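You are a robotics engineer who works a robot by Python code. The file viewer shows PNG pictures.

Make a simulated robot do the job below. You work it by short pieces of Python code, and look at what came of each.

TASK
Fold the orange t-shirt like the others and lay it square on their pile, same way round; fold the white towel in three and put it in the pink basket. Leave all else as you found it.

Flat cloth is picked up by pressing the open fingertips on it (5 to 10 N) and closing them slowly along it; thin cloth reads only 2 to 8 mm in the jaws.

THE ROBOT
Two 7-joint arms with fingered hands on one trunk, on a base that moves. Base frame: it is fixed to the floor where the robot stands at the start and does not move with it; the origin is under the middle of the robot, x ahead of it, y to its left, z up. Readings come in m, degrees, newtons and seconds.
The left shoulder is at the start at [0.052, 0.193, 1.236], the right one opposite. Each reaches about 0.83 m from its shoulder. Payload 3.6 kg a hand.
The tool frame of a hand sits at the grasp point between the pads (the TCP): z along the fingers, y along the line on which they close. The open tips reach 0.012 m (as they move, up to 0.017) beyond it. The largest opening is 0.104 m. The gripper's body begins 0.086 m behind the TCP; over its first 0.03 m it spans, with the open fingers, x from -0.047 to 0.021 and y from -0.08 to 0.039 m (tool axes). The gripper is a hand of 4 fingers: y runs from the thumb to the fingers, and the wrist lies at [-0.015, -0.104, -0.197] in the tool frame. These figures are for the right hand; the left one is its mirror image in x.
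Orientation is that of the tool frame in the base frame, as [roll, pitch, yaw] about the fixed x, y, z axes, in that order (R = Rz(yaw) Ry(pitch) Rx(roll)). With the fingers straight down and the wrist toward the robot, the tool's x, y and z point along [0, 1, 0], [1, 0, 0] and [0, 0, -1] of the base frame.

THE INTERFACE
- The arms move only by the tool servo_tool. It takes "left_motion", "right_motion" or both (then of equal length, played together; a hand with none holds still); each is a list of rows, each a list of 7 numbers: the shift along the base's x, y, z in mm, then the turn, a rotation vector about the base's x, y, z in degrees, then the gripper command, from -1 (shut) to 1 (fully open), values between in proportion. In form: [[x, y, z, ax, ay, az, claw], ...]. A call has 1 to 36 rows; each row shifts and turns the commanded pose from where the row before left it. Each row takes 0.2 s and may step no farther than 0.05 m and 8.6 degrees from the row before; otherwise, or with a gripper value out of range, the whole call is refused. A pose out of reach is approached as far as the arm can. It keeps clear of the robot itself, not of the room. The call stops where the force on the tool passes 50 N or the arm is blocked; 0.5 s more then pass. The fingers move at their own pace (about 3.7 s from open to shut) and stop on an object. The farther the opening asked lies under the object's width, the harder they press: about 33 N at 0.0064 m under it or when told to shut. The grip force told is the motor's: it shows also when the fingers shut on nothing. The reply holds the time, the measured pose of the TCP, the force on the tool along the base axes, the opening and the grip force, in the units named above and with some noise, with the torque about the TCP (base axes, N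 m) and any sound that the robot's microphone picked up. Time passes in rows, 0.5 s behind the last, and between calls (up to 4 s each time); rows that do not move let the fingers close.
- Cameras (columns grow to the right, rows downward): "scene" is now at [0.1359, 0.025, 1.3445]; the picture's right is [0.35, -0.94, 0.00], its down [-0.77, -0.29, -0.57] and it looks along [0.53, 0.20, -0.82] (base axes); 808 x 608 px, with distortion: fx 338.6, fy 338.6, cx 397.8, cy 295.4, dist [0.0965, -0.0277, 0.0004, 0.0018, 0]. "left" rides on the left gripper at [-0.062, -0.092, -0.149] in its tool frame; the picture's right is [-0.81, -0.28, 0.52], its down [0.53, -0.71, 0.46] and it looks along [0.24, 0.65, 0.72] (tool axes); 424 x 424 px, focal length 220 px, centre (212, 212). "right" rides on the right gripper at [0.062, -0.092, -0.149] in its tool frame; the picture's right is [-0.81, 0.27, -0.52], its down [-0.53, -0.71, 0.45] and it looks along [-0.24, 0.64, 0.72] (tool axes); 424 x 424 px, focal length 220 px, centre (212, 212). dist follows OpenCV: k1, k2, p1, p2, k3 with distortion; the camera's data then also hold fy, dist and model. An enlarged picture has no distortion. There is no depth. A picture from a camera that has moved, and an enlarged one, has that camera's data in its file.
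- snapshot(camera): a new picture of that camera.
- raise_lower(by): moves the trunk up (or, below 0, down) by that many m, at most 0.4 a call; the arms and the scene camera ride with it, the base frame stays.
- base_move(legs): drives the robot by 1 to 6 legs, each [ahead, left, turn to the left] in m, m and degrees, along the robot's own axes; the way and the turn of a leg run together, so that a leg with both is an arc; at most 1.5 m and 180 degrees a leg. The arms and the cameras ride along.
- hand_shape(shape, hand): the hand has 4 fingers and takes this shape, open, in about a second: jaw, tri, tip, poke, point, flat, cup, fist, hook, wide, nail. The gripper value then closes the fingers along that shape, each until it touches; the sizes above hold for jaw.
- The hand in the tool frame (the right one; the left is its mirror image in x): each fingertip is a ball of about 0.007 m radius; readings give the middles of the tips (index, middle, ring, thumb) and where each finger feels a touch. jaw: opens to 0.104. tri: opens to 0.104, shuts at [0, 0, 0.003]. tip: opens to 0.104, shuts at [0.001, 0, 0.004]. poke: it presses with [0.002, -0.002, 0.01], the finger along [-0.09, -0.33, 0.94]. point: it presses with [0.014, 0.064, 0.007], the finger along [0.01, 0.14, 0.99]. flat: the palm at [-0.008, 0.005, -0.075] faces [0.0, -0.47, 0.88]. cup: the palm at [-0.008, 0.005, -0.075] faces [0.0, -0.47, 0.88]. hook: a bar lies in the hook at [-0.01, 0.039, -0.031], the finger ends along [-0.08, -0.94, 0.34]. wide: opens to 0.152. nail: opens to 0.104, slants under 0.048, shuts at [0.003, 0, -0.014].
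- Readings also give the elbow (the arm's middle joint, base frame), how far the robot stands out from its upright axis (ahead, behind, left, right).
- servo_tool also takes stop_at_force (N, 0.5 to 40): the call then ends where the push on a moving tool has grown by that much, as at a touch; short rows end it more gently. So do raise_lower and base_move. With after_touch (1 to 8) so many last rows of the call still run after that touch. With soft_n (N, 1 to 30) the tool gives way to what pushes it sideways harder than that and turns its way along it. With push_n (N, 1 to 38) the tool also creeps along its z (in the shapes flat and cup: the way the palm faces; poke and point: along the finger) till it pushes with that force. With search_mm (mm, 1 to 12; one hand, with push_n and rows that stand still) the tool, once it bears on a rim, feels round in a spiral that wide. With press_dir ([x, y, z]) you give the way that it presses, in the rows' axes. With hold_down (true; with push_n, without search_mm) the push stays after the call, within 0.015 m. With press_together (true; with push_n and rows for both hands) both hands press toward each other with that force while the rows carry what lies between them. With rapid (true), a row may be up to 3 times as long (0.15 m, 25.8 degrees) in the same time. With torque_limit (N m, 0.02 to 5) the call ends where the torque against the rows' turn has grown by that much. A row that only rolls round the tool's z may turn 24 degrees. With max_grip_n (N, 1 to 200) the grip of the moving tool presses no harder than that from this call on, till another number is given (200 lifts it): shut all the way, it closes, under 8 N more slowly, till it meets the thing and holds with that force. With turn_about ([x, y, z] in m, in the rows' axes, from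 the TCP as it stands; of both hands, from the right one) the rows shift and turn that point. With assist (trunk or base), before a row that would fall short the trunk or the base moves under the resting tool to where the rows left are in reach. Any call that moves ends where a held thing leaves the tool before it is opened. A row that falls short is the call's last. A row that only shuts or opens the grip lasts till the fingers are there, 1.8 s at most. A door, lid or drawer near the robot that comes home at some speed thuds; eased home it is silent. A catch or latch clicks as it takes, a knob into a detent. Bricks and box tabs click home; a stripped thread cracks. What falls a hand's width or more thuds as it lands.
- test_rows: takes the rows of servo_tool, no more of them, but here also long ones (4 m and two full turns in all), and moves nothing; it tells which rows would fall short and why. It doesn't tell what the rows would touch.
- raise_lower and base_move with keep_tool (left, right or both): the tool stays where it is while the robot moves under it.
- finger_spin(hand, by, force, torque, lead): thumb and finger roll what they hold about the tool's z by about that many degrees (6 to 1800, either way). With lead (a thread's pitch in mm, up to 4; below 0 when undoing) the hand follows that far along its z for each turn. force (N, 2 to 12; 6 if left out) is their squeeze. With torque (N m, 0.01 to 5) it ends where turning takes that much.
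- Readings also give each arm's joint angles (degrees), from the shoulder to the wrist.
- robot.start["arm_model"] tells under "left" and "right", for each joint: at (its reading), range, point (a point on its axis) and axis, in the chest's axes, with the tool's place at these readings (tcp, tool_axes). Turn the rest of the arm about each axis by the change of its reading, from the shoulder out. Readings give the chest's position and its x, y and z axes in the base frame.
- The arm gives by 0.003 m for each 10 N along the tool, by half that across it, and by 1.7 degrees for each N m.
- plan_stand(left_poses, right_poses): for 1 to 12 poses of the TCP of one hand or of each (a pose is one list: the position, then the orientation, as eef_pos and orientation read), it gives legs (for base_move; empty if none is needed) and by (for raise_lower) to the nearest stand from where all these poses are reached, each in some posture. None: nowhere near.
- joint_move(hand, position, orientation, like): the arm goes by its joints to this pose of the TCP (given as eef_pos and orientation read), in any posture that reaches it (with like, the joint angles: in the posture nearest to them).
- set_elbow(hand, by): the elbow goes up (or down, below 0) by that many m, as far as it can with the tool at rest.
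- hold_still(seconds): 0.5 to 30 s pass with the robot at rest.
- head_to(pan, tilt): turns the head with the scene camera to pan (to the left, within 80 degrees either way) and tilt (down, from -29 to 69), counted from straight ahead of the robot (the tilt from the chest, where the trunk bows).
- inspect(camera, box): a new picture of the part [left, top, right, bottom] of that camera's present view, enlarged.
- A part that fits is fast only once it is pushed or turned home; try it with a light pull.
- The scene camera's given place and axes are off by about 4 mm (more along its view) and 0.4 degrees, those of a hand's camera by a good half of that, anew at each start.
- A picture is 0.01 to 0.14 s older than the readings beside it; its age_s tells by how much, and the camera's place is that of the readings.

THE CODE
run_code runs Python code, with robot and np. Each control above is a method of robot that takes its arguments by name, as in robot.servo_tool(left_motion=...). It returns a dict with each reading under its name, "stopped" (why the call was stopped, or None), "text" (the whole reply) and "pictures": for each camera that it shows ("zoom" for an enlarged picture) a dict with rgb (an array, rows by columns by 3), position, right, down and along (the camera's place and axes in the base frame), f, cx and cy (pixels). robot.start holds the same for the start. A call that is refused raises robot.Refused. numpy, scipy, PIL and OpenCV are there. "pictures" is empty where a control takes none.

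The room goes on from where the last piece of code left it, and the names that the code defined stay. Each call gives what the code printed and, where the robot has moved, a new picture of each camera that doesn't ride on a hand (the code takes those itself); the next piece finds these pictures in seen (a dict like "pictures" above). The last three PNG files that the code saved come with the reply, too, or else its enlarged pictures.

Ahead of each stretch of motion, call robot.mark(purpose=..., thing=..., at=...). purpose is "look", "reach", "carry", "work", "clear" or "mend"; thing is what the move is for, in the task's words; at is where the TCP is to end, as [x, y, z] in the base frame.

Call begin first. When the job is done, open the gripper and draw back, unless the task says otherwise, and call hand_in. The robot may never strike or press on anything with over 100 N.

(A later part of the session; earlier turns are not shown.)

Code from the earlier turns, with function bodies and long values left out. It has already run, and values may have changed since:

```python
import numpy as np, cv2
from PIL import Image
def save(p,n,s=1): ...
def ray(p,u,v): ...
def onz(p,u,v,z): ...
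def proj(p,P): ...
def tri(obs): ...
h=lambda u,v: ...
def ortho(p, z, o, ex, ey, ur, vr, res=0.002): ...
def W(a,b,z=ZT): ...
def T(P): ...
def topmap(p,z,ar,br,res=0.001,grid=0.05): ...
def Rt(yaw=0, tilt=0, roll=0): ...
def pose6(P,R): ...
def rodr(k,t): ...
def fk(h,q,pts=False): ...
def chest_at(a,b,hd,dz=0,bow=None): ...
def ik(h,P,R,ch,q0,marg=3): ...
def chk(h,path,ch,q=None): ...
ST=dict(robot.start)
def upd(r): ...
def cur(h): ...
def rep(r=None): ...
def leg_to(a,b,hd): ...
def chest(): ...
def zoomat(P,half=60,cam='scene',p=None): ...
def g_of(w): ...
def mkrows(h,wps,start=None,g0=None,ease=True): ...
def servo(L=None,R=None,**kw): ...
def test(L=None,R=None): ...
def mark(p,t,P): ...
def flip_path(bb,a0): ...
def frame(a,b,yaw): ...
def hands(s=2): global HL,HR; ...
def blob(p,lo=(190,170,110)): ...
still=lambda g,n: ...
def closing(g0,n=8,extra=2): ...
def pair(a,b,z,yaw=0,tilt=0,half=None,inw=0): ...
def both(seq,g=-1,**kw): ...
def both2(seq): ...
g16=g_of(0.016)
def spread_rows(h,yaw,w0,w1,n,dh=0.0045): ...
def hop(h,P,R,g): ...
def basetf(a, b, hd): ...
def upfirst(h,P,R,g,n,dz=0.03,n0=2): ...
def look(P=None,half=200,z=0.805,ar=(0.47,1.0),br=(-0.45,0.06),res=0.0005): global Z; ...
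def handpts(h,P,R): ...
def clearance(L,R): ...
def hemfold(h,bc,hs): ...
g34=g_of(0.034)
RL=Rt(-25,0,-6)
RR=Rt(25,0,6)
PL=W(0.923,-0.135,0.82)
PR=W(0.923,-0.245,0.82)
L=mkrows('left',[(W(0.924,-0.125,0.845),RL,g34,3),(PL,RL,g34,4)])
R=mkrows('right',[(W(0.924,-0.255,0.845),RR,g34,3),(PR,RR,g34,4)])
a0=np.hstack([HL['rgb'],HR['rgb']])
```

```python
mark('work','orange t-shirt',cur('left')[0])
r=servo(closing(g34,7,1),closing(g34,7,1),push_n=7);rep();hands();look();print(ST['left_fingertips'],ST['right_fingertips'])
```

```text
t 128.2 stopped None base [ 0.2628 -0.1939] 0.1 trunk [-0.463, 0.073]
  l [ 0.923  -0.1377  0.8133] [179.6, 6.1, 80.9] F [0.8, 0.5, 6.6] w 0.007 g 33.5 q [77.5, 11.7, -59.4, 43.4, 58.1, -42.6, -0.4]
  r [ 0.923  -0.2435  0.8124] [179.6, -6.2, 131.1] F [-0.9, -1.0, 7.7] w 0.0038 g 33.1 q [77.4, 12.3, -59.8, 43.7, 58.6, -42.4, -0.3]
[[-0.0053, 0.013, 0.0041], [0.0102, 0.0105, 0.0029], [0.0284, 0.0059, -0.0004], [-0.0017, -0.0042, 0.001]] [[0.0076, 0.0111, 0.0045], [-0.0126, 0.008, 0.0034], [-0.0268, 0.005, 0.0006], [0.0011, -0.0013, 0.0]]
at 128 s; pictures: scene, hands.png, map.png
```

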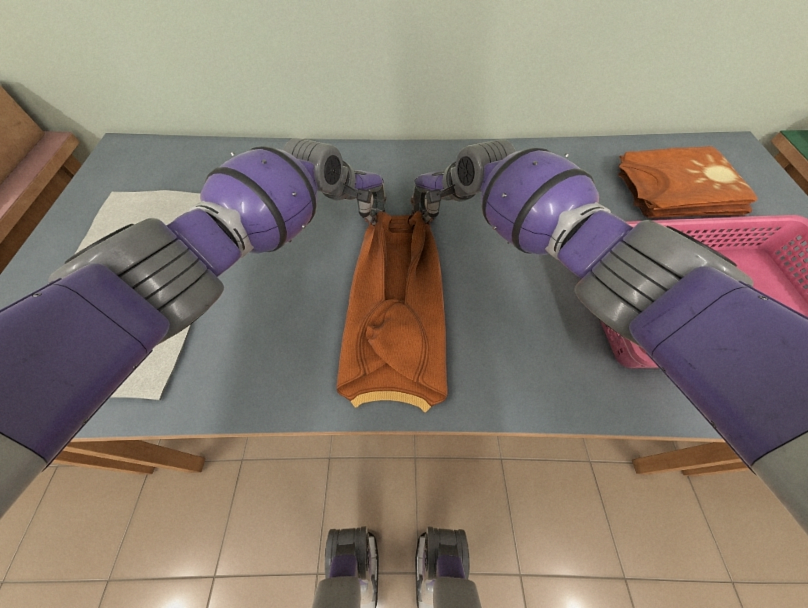

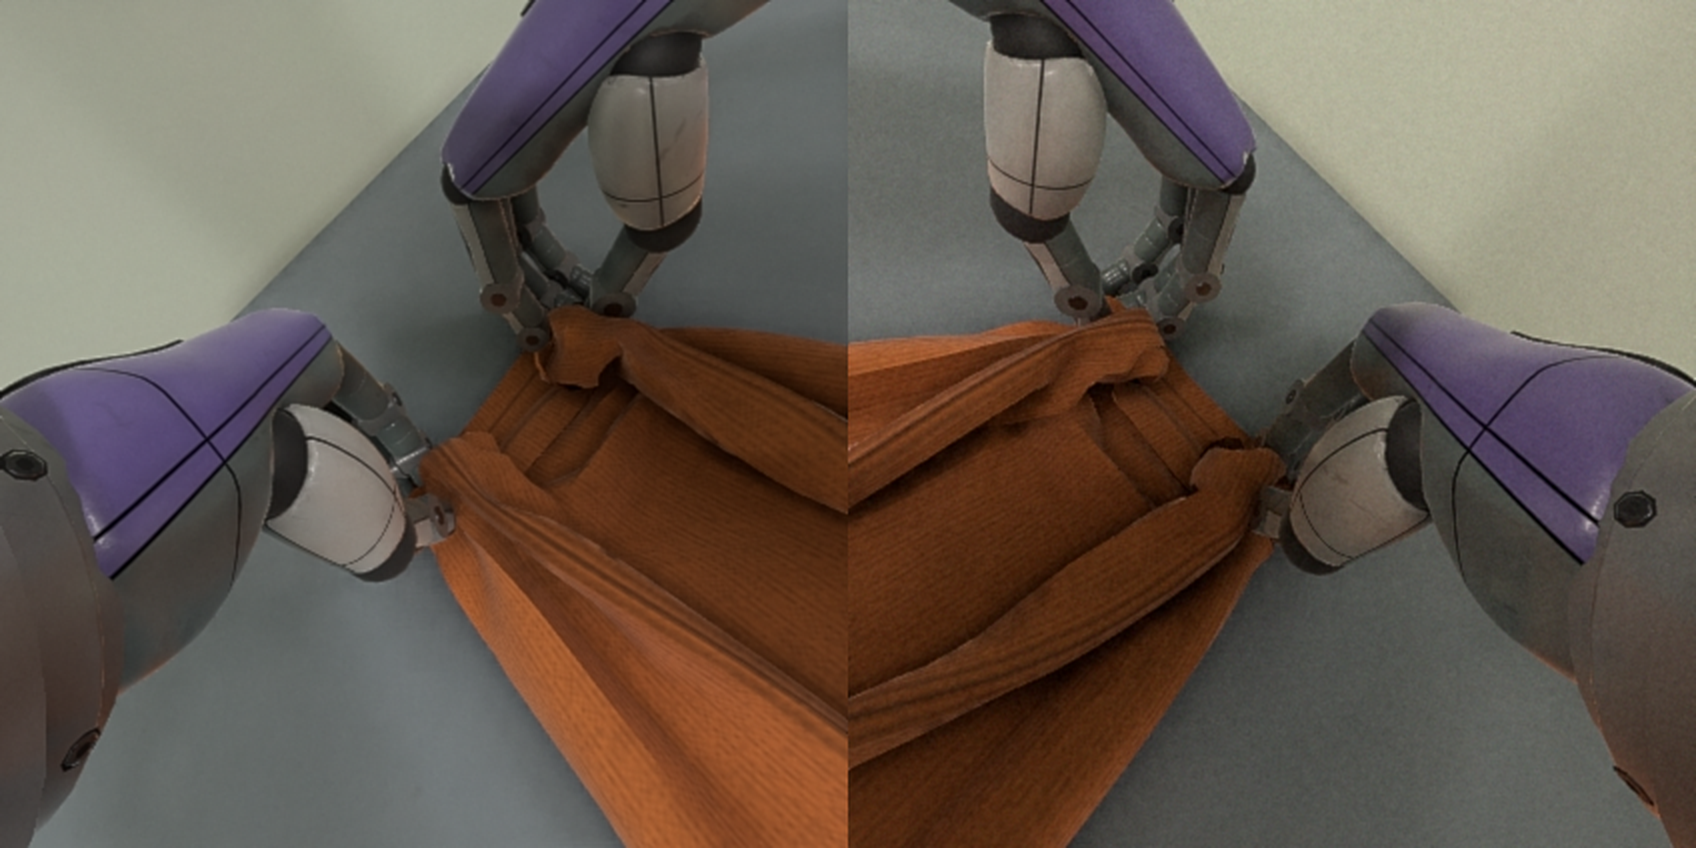

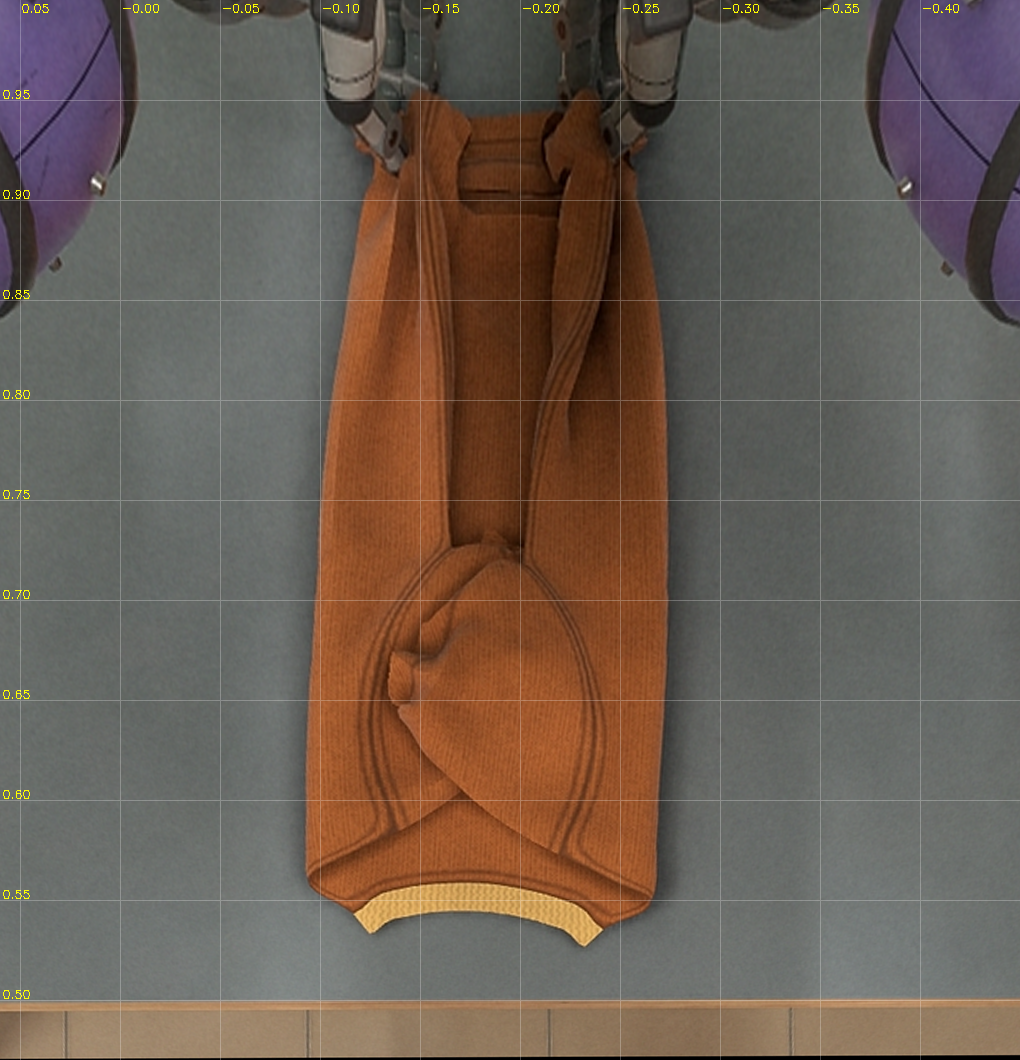

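```python
def hp(a,z,bc,hs,y,t,ro=6):
    return (W(a,bc+hs,z),Rt(-y,t,-ro)),(W(a,bc-hs,z),Rt(y,t,ro))
mark('work','orange t-shirt',W(0.72,-0.125,0.95))
L,R=both([(hp(0.905,0.865,-0.19,0.055,25,2),3),(hp(0.83,0.935,-0.188,0.058,25,8),5),(hp(0.72,0.955,-0.185,0.06,26,14),6)])
print(clearance(L,R));test(L,R)
r=servo(L,R);rep();hands();look()
```

```text
[0.046 0.048 0.05  0.052 0.054 0.056 0.058 0.06  0.062 0.063 0.065 0.066
 0.067 0.068]
every row is in reach
left fingertips at the last pose, as now bent (base frame): [[0.738, 0.071, 0.95], [0.738, 0.086, 0.949], [0.736, 0.105, 0.949], [0.722, 0.077, 0.948]]
right fingertips at the last pose, as now bent (base frame): [[0.762, -0.025, 0.95], [0.773, -0.042, 0.948], [0.781, -0.056, 0.949], [0.758, -0.039, 0.95]]
t 131.5 stopped None base [ 0.2628 -0.1939] 0.1 trunk [-0.463, 0.073]
  l [ 0.7189 -0.124   0.9511] [166.4, 5.7, 79.8] F [0.3, -0.3, 0.1] w 0.0036 g 32.9 q [57.9, 48.1, -54.2, 129.2, 28.3, -62.0, 46.9]
  r [ 0.7193 -0.2457  0.9507] [166.5, -5.9, 131.4] F [-0.3, -0.7, -0.2] w 0.0034 g 32.9 q [58.7, 46.2, -55.6, 129.1, 26.5, -64.0, 48.9]
at 132 s; pictures: scene, hands.png, map.png
```

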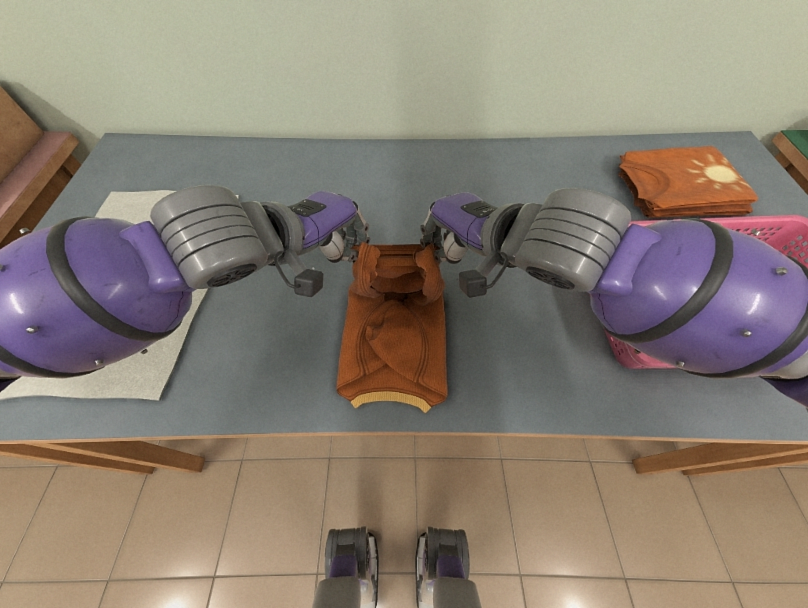

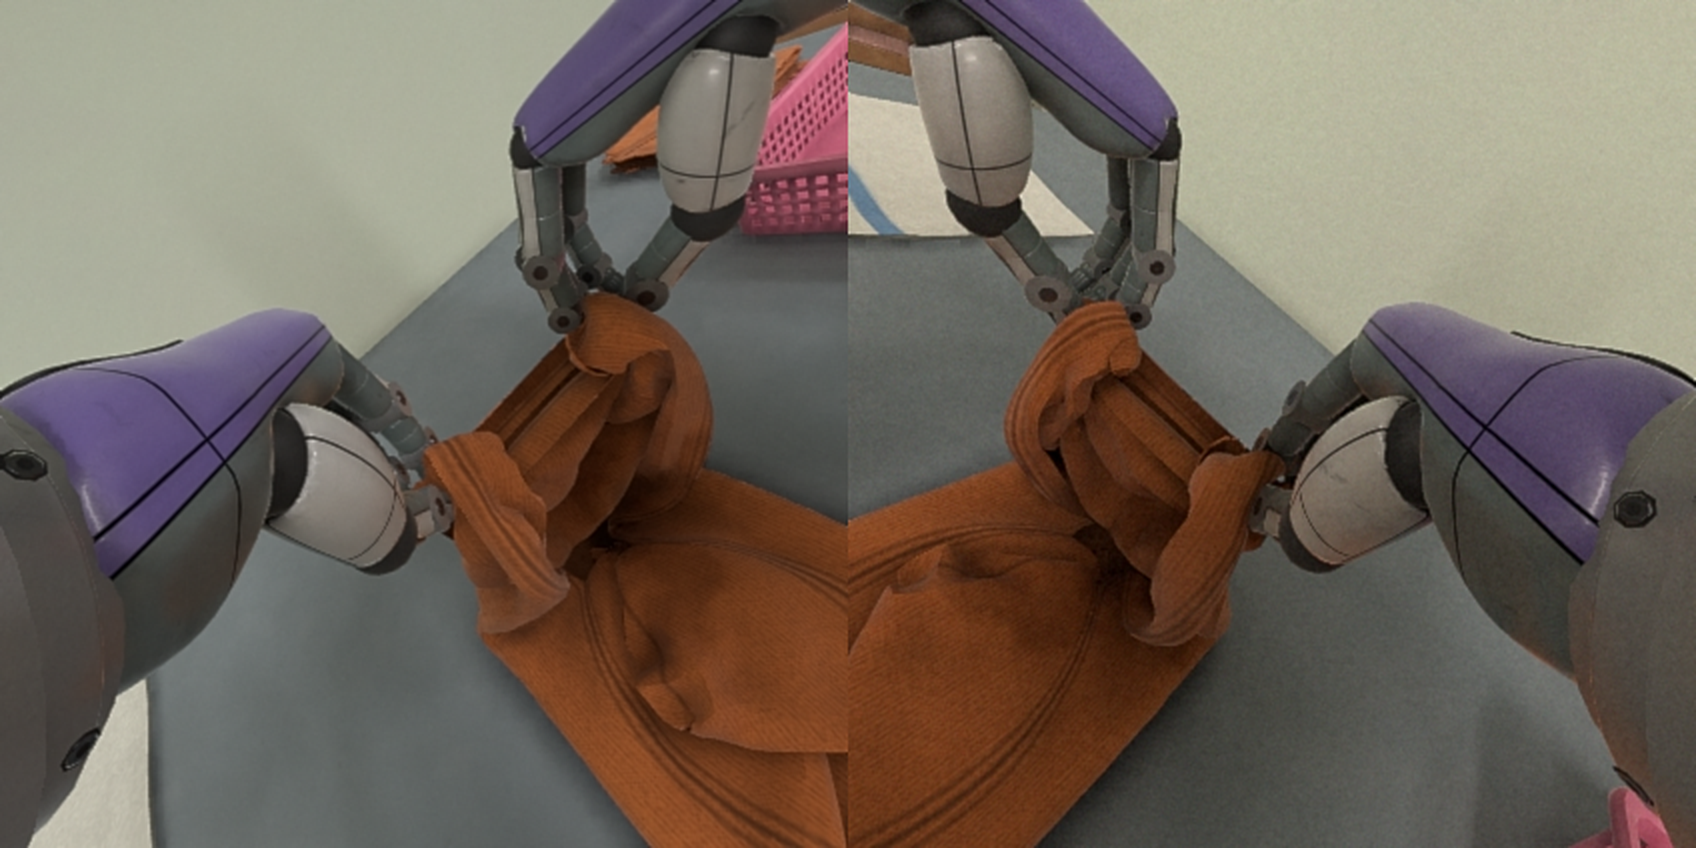

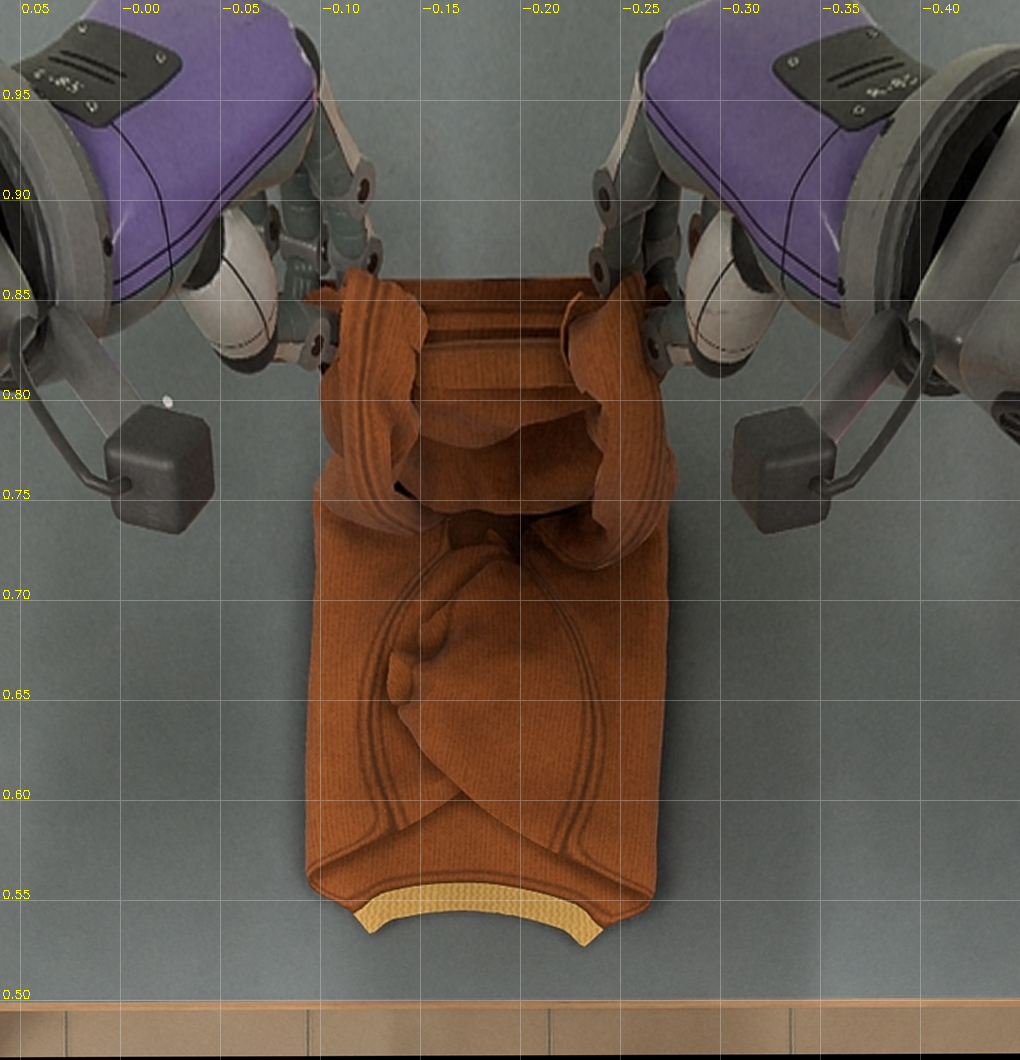

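```python
mark('work','orange t-shirt',W(0.592,-0.12,0.85))
L,R=both([(hp(0.64,0.912,-0.183,0.061,28,22),5),(hp(0.592,0.85,-0.181,0.062,30,28),5)])
test(L,R)
r=servo(L,R);rep();hands();look(half=170,z=0.812,ar=(0.47,0.85),br=(-0.38,0.02),res=0.0004)
```

```text
every row is in reach
left fingertips at the last pose, as now bent (base frame): [[0.615, 0.038, 0.852], [0.611, 0.057, 0.849], [0.613, 0.074, 0.848], [0.6, 0.044, 0.849]]
right fingertips at the last pose, as now bent (base frame): [[0.639, -0.058, 0.852], [0.649, -0.072, 0.85], [0.658, -0.088, 0.849], [0.635, -0.071, 0.849]]
t 134.5 stopped None base [ 0.2628 -0.1939] 0.1 trunk [-0.463, 0.073]
  l [ 0.5922 -0.1187  0.8486] [152.2, 6.0, 75.9] F [0.3, -0.1, 0.3] w 0.0034 g 33.3 q [12.5, 53.9, -48.8, 132.8, -29.0, -32.9, 68.1]
  r [ 0.5917 -0.2428  0.8498] [152.1, -5.8, 135.9] F [-0.6, -1.3, -0.6] w 0.0034 g 33.0 q [17.5, 51.9, -55.4, 133.0, -31.1, -37.8, 69.4]
at 137 s; pictures: scene, hands.png, map.png
```

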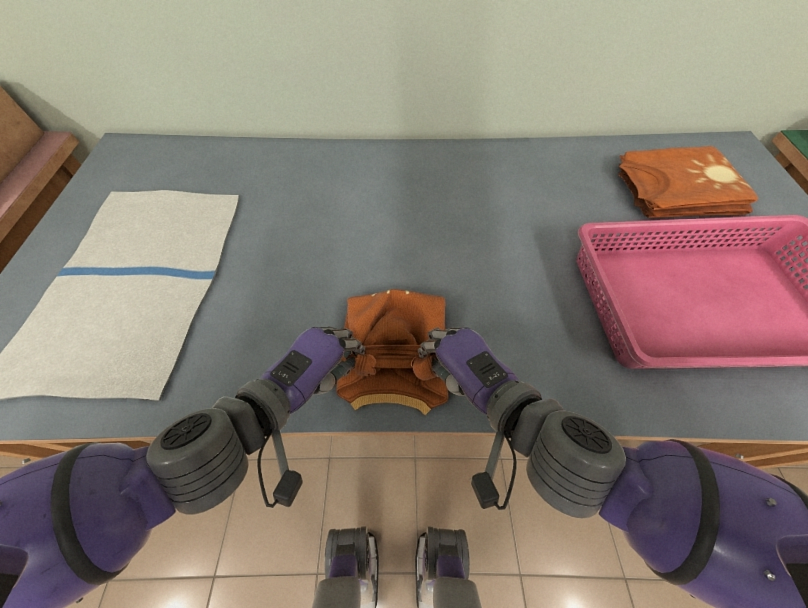

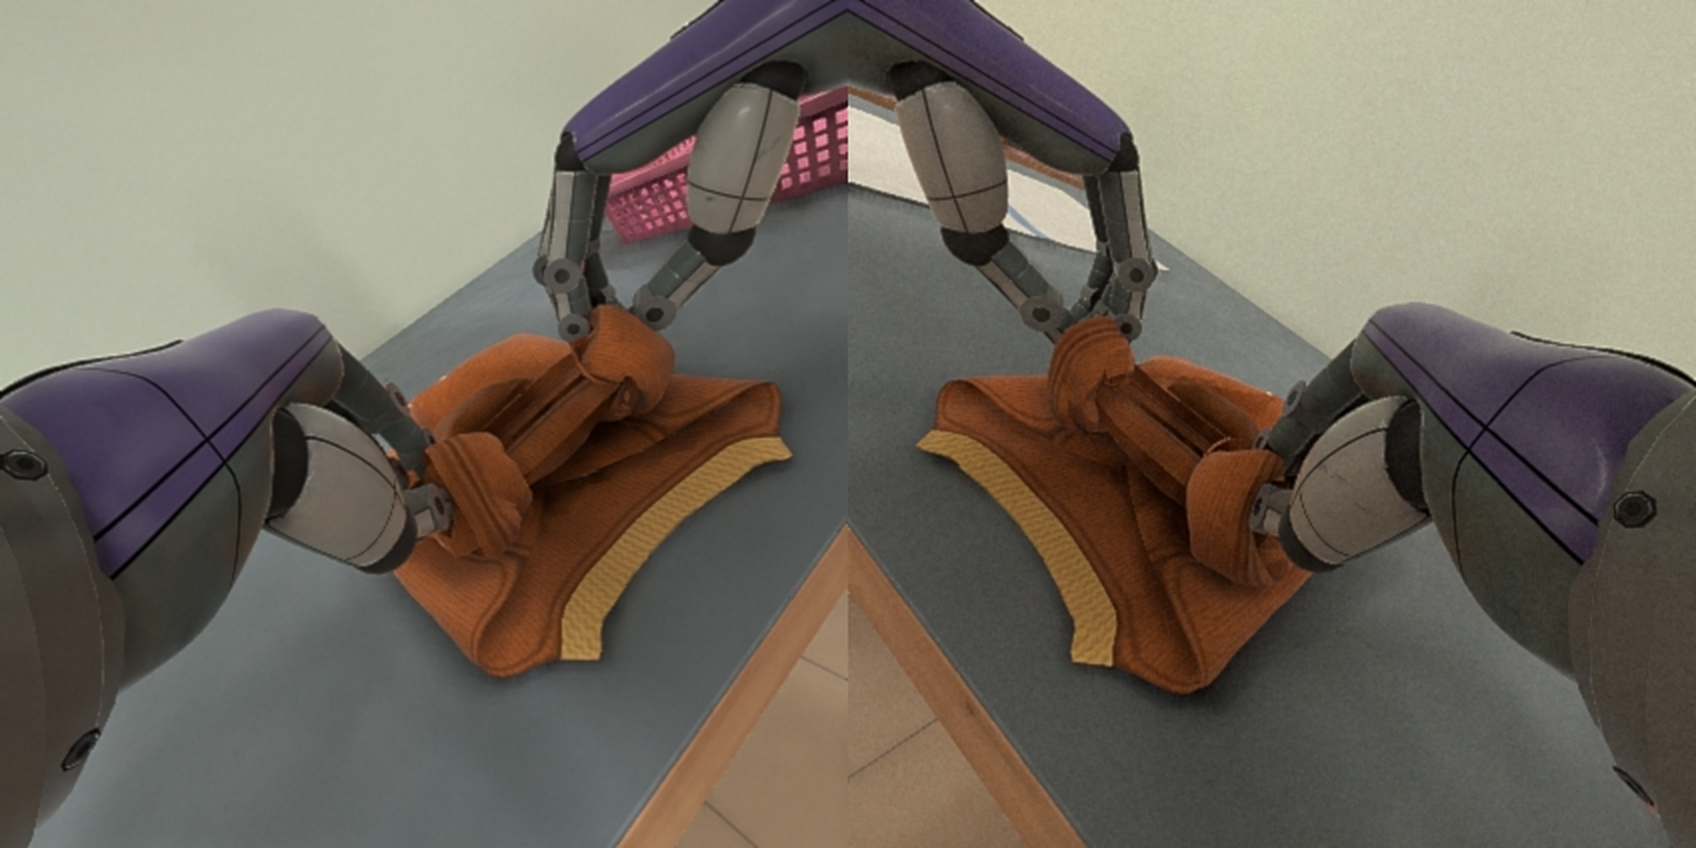

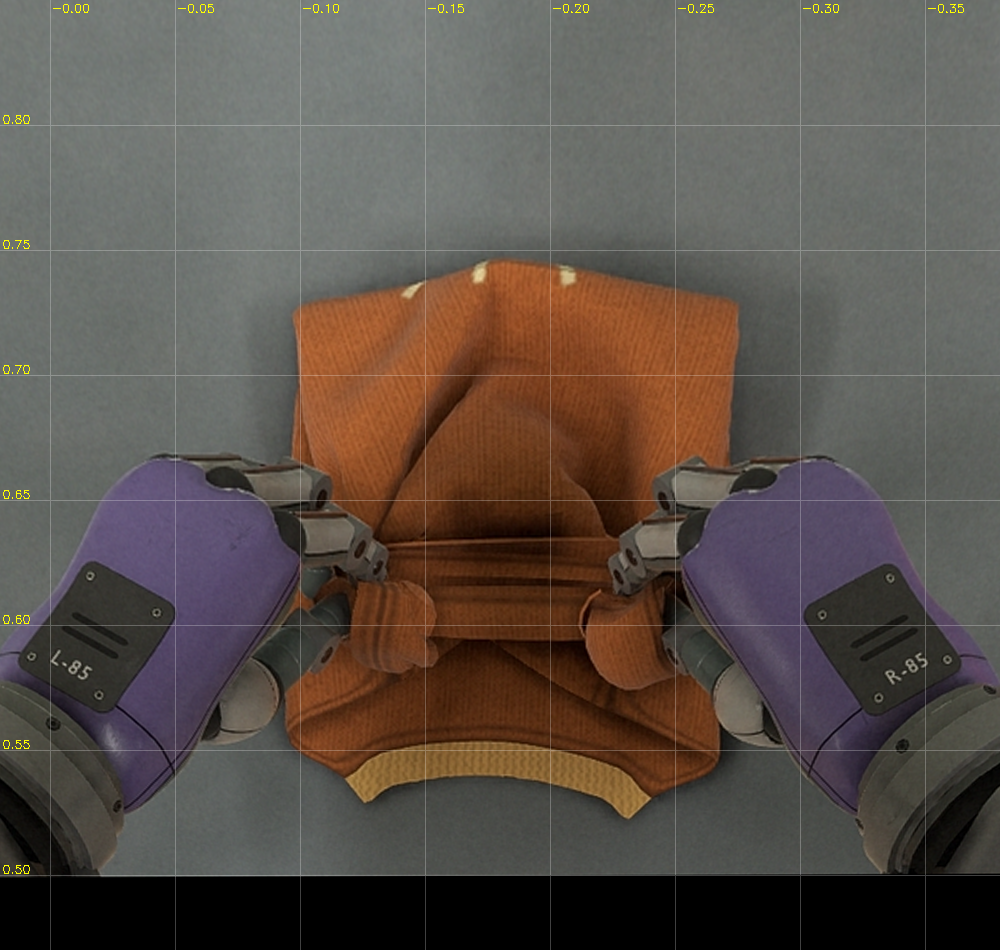

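```python
mark('clear','orange t-shirt',W(0.60,-0.11,0.91))
L,R=both2([(hp(0.588,0.843,-0.181,0.063,30,26),g_of(0.012),3),(hp(0.575,0.845,-0.181,0.066,30,20),g_of(0.036),5),(hp(0.572,0.87,-0.181,0.072,32,16),g_of(0.04),3),(hp(0.63,0.91,-0.181,0.085,35,10),g_of(0.04),4)])
test(L,R)
r=servo(L,R);rep();hands();look(half=170,z=0.812,ar=(0.47,0.85),br=(-0.38,0.02),res=0.0004)
```

```text
every row is in reach
left fingertips at the last pose, as now bent (base frame): [[0.645, 0.068, 0.909], [0.642, 0.089, 0.908], [0.646, 0.105, 0.908], [0.631, 0.078, 0.911]]
right fingertips at the last pose, as now bent (base frame): [[0.681, -0.07, 0.909], [0.692, -0.083, 0.907], [0.702, -0.097, 0.908], [0.678, -0.083, 0.91]]
t 141.6 stopped None base [ 0.2628 -0.1939] 0.1 trunk [-0.463, 0.073]
  l [ 0.6296 -0.0957  0.9111] [169.7, 6.5, 71.0] F [0.4, 0.0, 0.3] w 0.039 g 0.1 q [47.2, 62.4, -56.6, 138.3, 28.6, -49.7, 43.5]
  r [ 0.6301 -0.2662  0.9105] [169.9, -6.0, 140.9] F [-0.2, -1.7, 0.5] w 0.0398 g 0.1 q [50.3, 58.6, -60.3, 138.6, 25.3, -54.0, 46.3]
at 142 s; pictures: scene, hands.png, map.png
```

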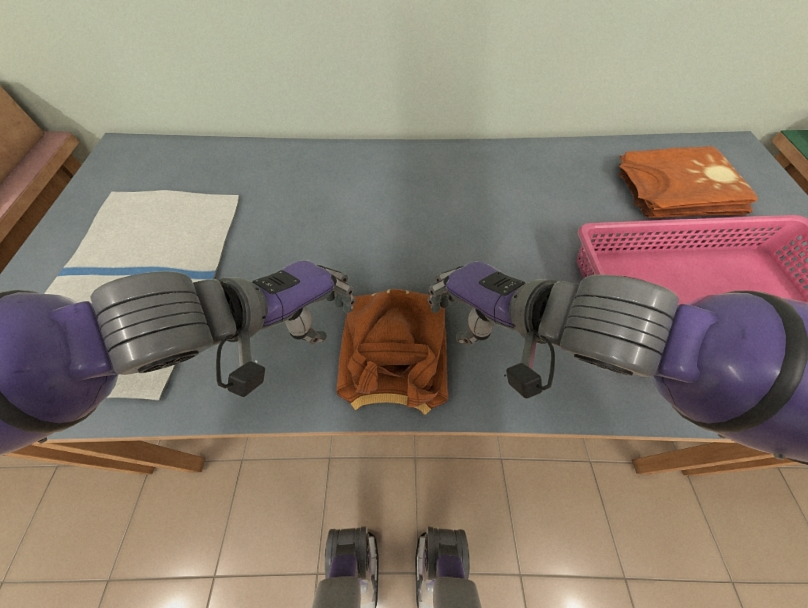

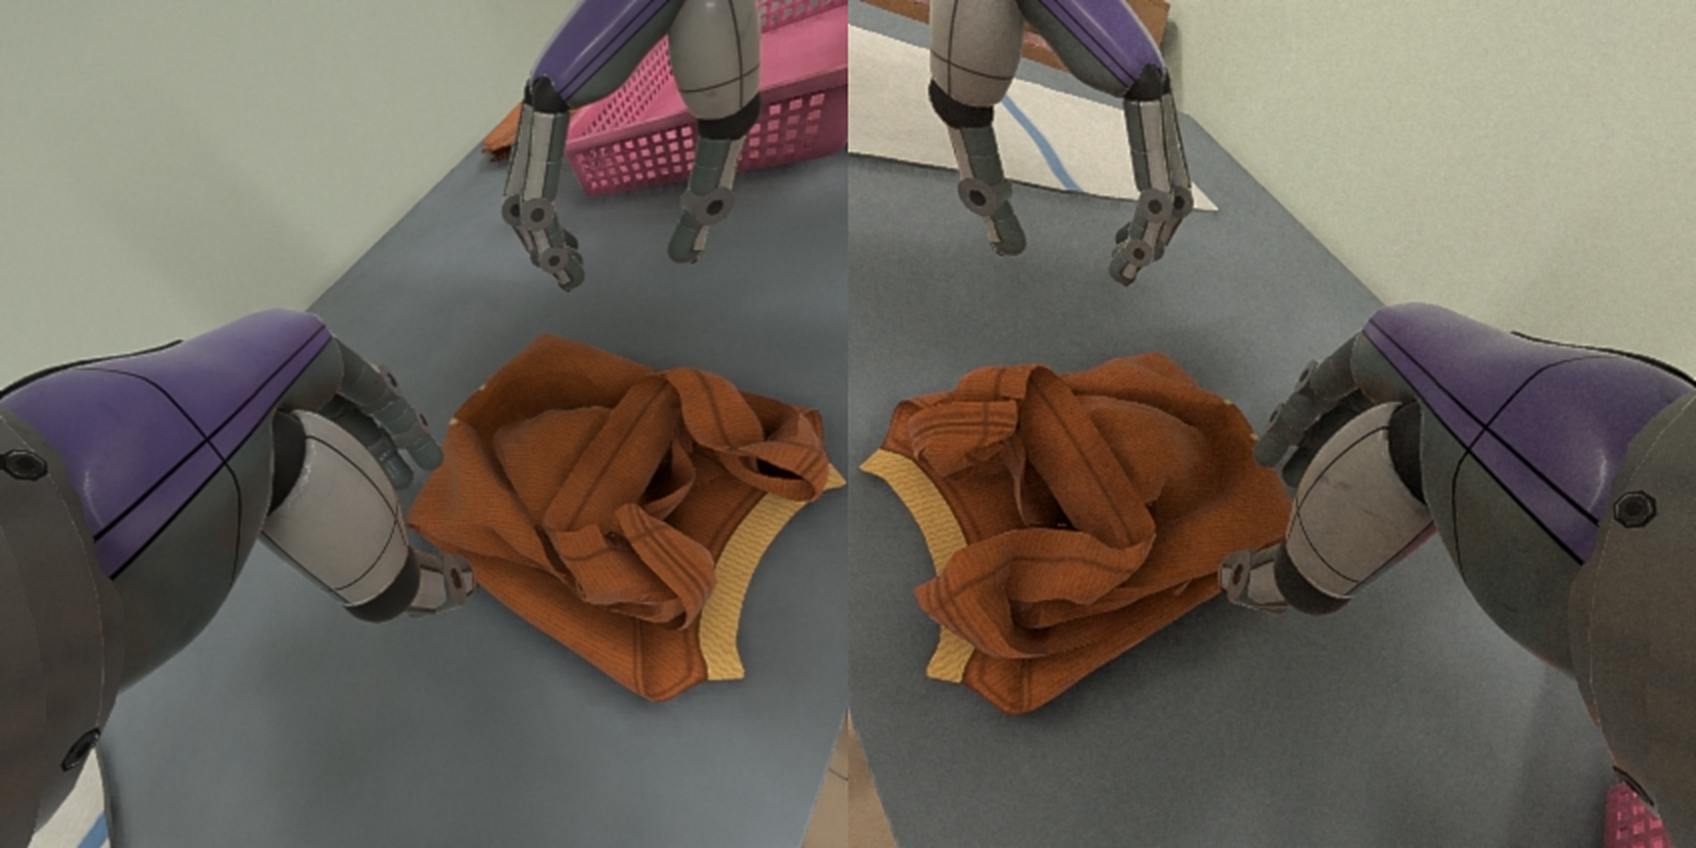

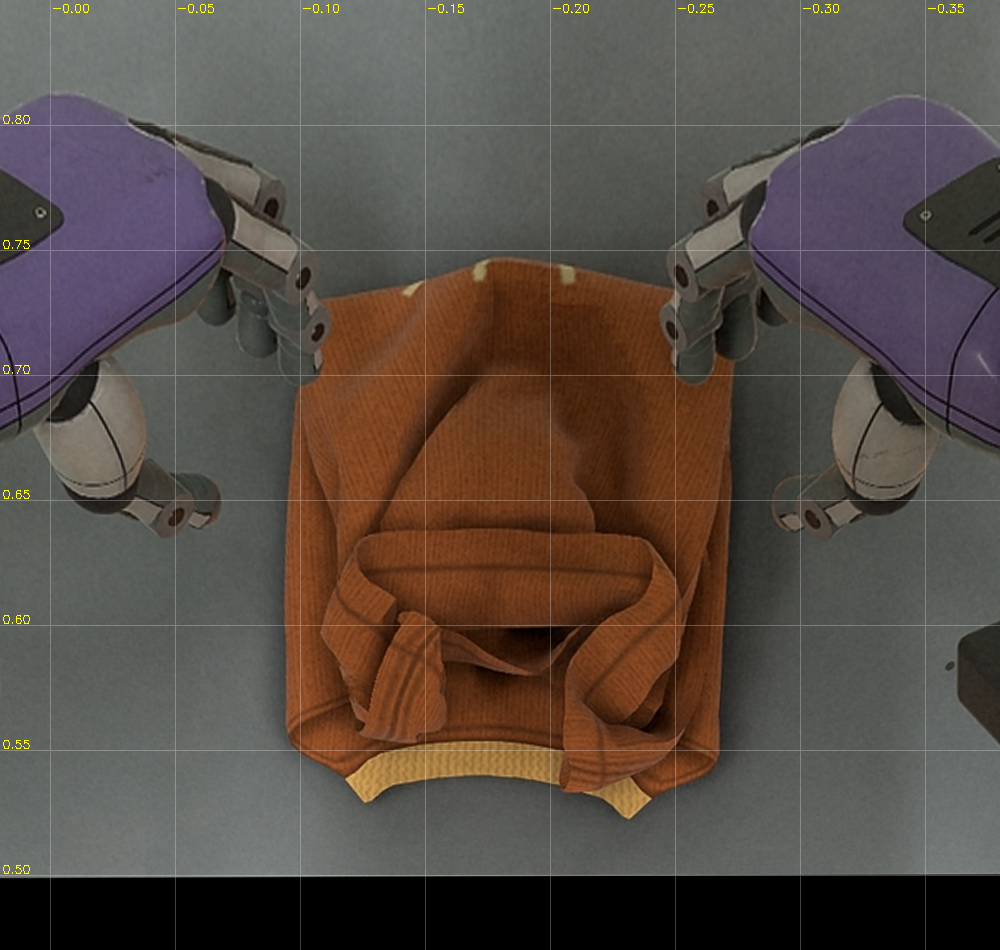

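```python
for n,a,b in [('band L',(548,527),(182,368)),('band R',(665,372),(304,520)),('flap L',(632,503),(170,402)),('flap R',(825,490),(69,590)),('collar L',(745,678),(14,467)),('collar R',(846,484),(80,675)),('fold R',(547,335),(440,505)),('fold L',(410,522),(305,352)),('ray',(455,421),(382,404))]:
    X,e=tri([(HL,*h(*a)),(HR,*h(*b))]);print(n,T(X),e)
ZL=robot.inspect(camera='left',box=[195,145,424,374])['pictures']['zoom']
ZR=robot.inspect(camera='right',box=[0,145,229,374])['pictures']['zoom']
Image.fromarray(np.hstack([ZL['rgb'],ZR['rgb']])).resize((1696,848),Image.LANCZOS).save('a.png')
Zs=zoomat(W(0.62,-0.18,0.82),90);save(Zs,'b.png',1.5)
```

```text
band L [ 0.6036 -0.1273  0.8627] [0.0038, 0.0038]
band R [ 0.6047 -0.2341  0.8637] [0.0041, 0.0041]
flap L [ 0.5813 -0.1533  0.8668] [0.0018, 0.0018]
flap R [ 0.5269 -0.2076  0.8322] [0.0001, 0.0001]
collar L [ 0.5288 -0.125   0.8046] [0.0001, 0.0001]
collar R [ 0.5228 -0.2326  0.8036] [0.0007, 0.0007]
fold R [ 0.6941 -0.259   0.854 ] [0.0008, 0.0008]
fold L [ 0.7079 -0.0994  0.8293] [0.0017, 0.0017]
ray [ 0.7198 -0.1737  0.8457] [0.0003, 0.0003]
at 142 s; pictures: a.png, b.png
```

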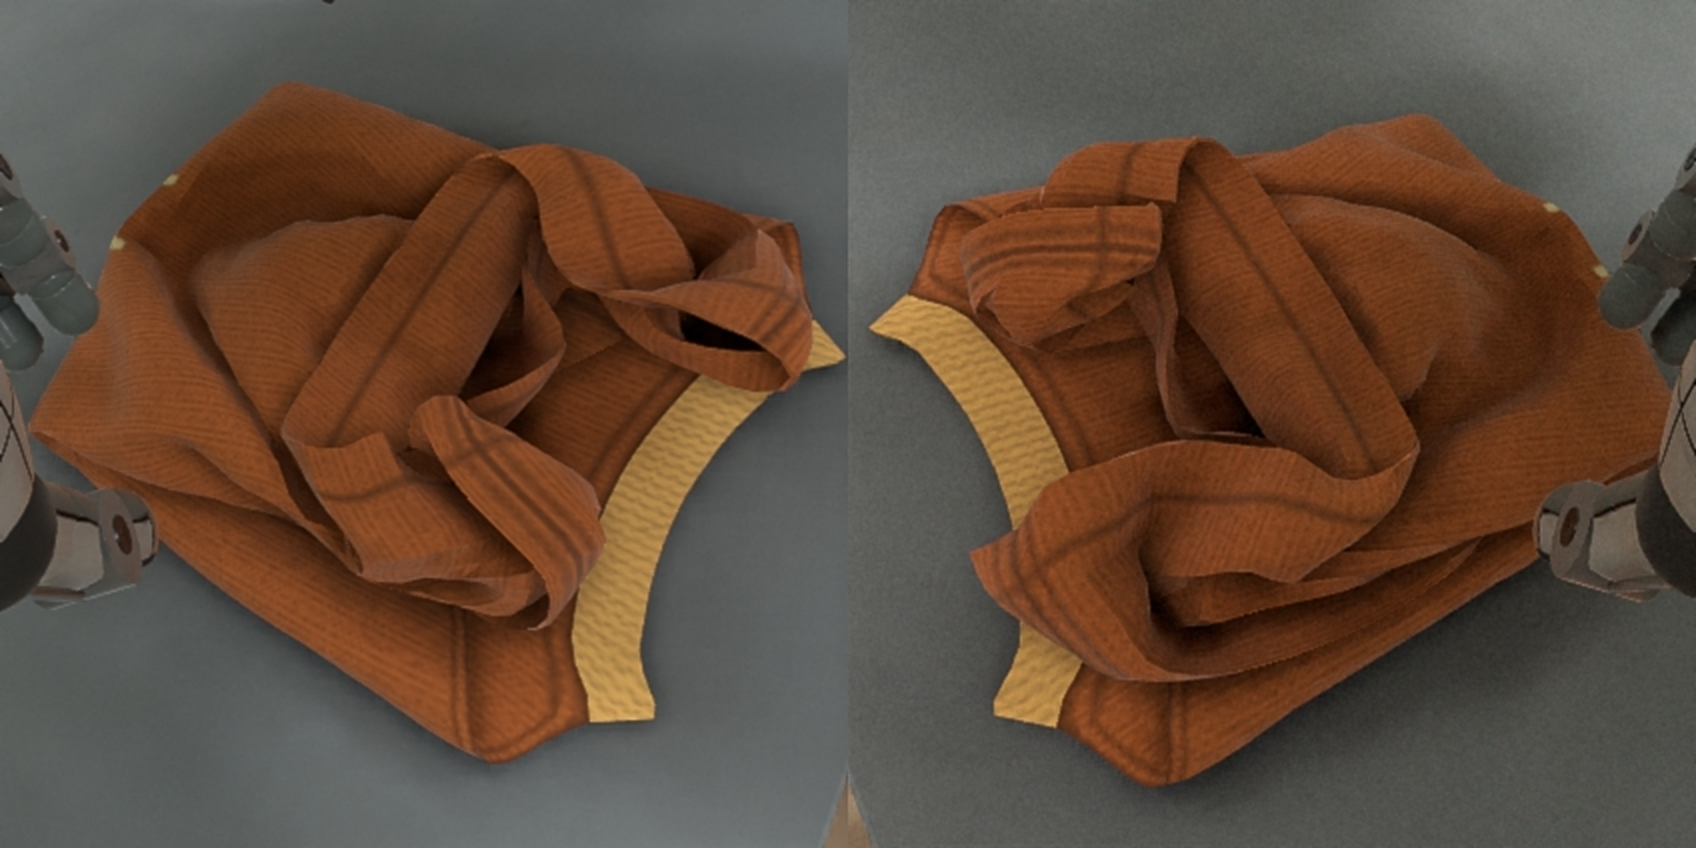

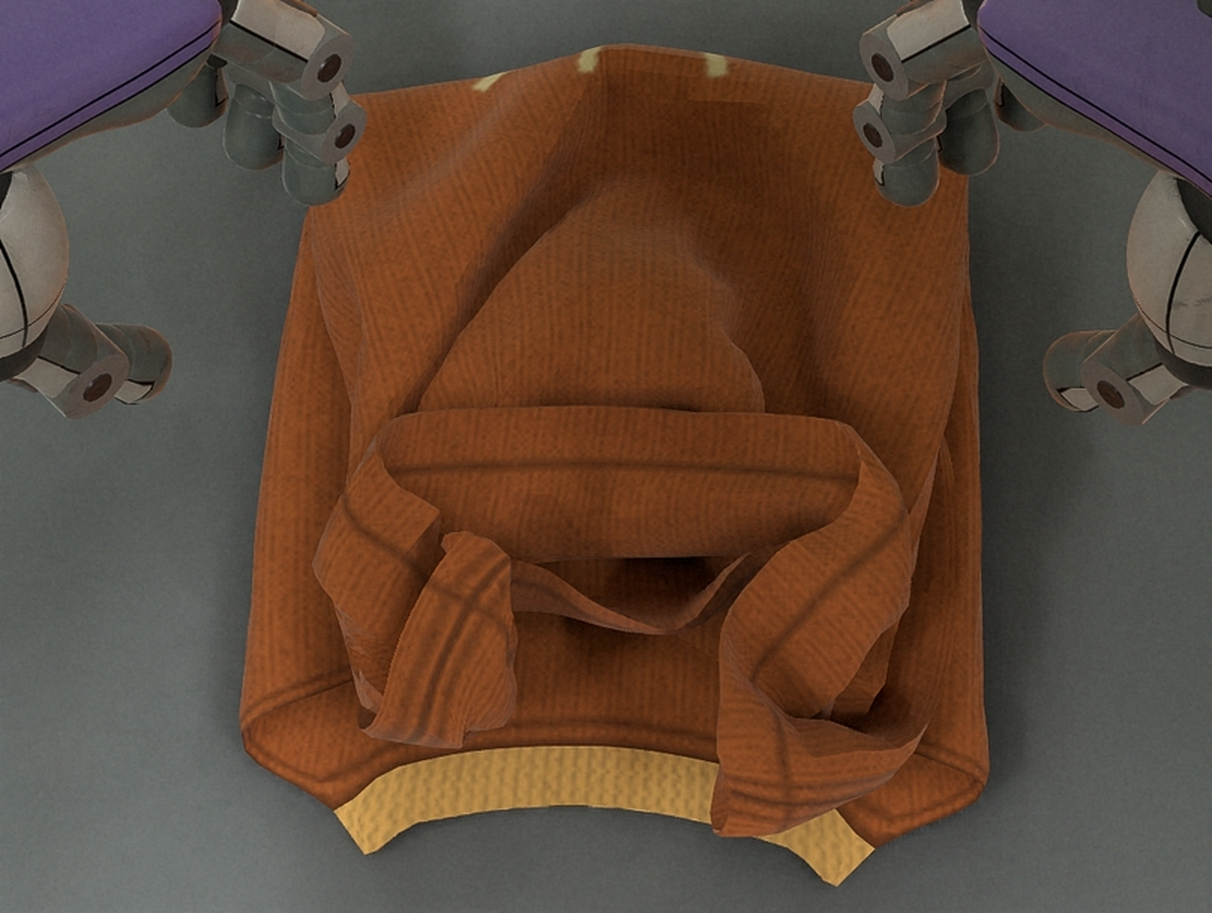

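```python
mark('mend','orange t-shirt',W(0.648,-0.139,0.822))
L,R=both2([(hp(0.655,0.885,-0.181,0.043,20,-2,9),g16,5),(hp(0.648,0.824,-0.181,0.043,20,-3,9),g16,6)])
print(clearance(L,R));test(L,R)
r=servo(L,R);rep();hands();look(half=170,z=0.812,ar=(0.47,0.85),br=(-0.38,0.02),res=0.0004)
```

```text
[0.094 0.07  0.049 0.035 0.031 0.03  0.029 0.029 0.029 0.029 0.03 ]
every row is in reach
left fingertips at the last pose, as now bent (base frame): [[0.688, 0.036, 0.819], [0.689, 0.053, 0.816], [0.69, 0.07, 0.818], [0.634, 0.048, 0.822]]
right fingertips at the last pose, as now bent (base frame): [[0.702, -0.017, 0.819], [0.712, -0.03, 0.816], [0.724, -0.044, 0.817], [0.662, -0.054, 0.822]]
t 144.4 stopped None base [ 0.2628 -0.1939] 0.1 trunk [-0.463, 0.073]
  l [ 0.6485 -0.1385  0.8245] [-177.1, 9.0, 85.9] F [0.8, 0.0, 2.9] w 0.0146 g 0.0 q [48.3, 42.2, -61.8, 121.8, 23.2, -65.3, 51.8]
  r [ 0.6487 -0.2239  0.8242] [-177.5, -9.2, 126.0] F [0.0, -1.0, 2.3] w 0.0145 g 0.1 q [49.3, 39.4, -63.6, 121.1, 21.0, -66.9, 54.1]
at 145 s; pictures: scene, hands.png, map.png
```

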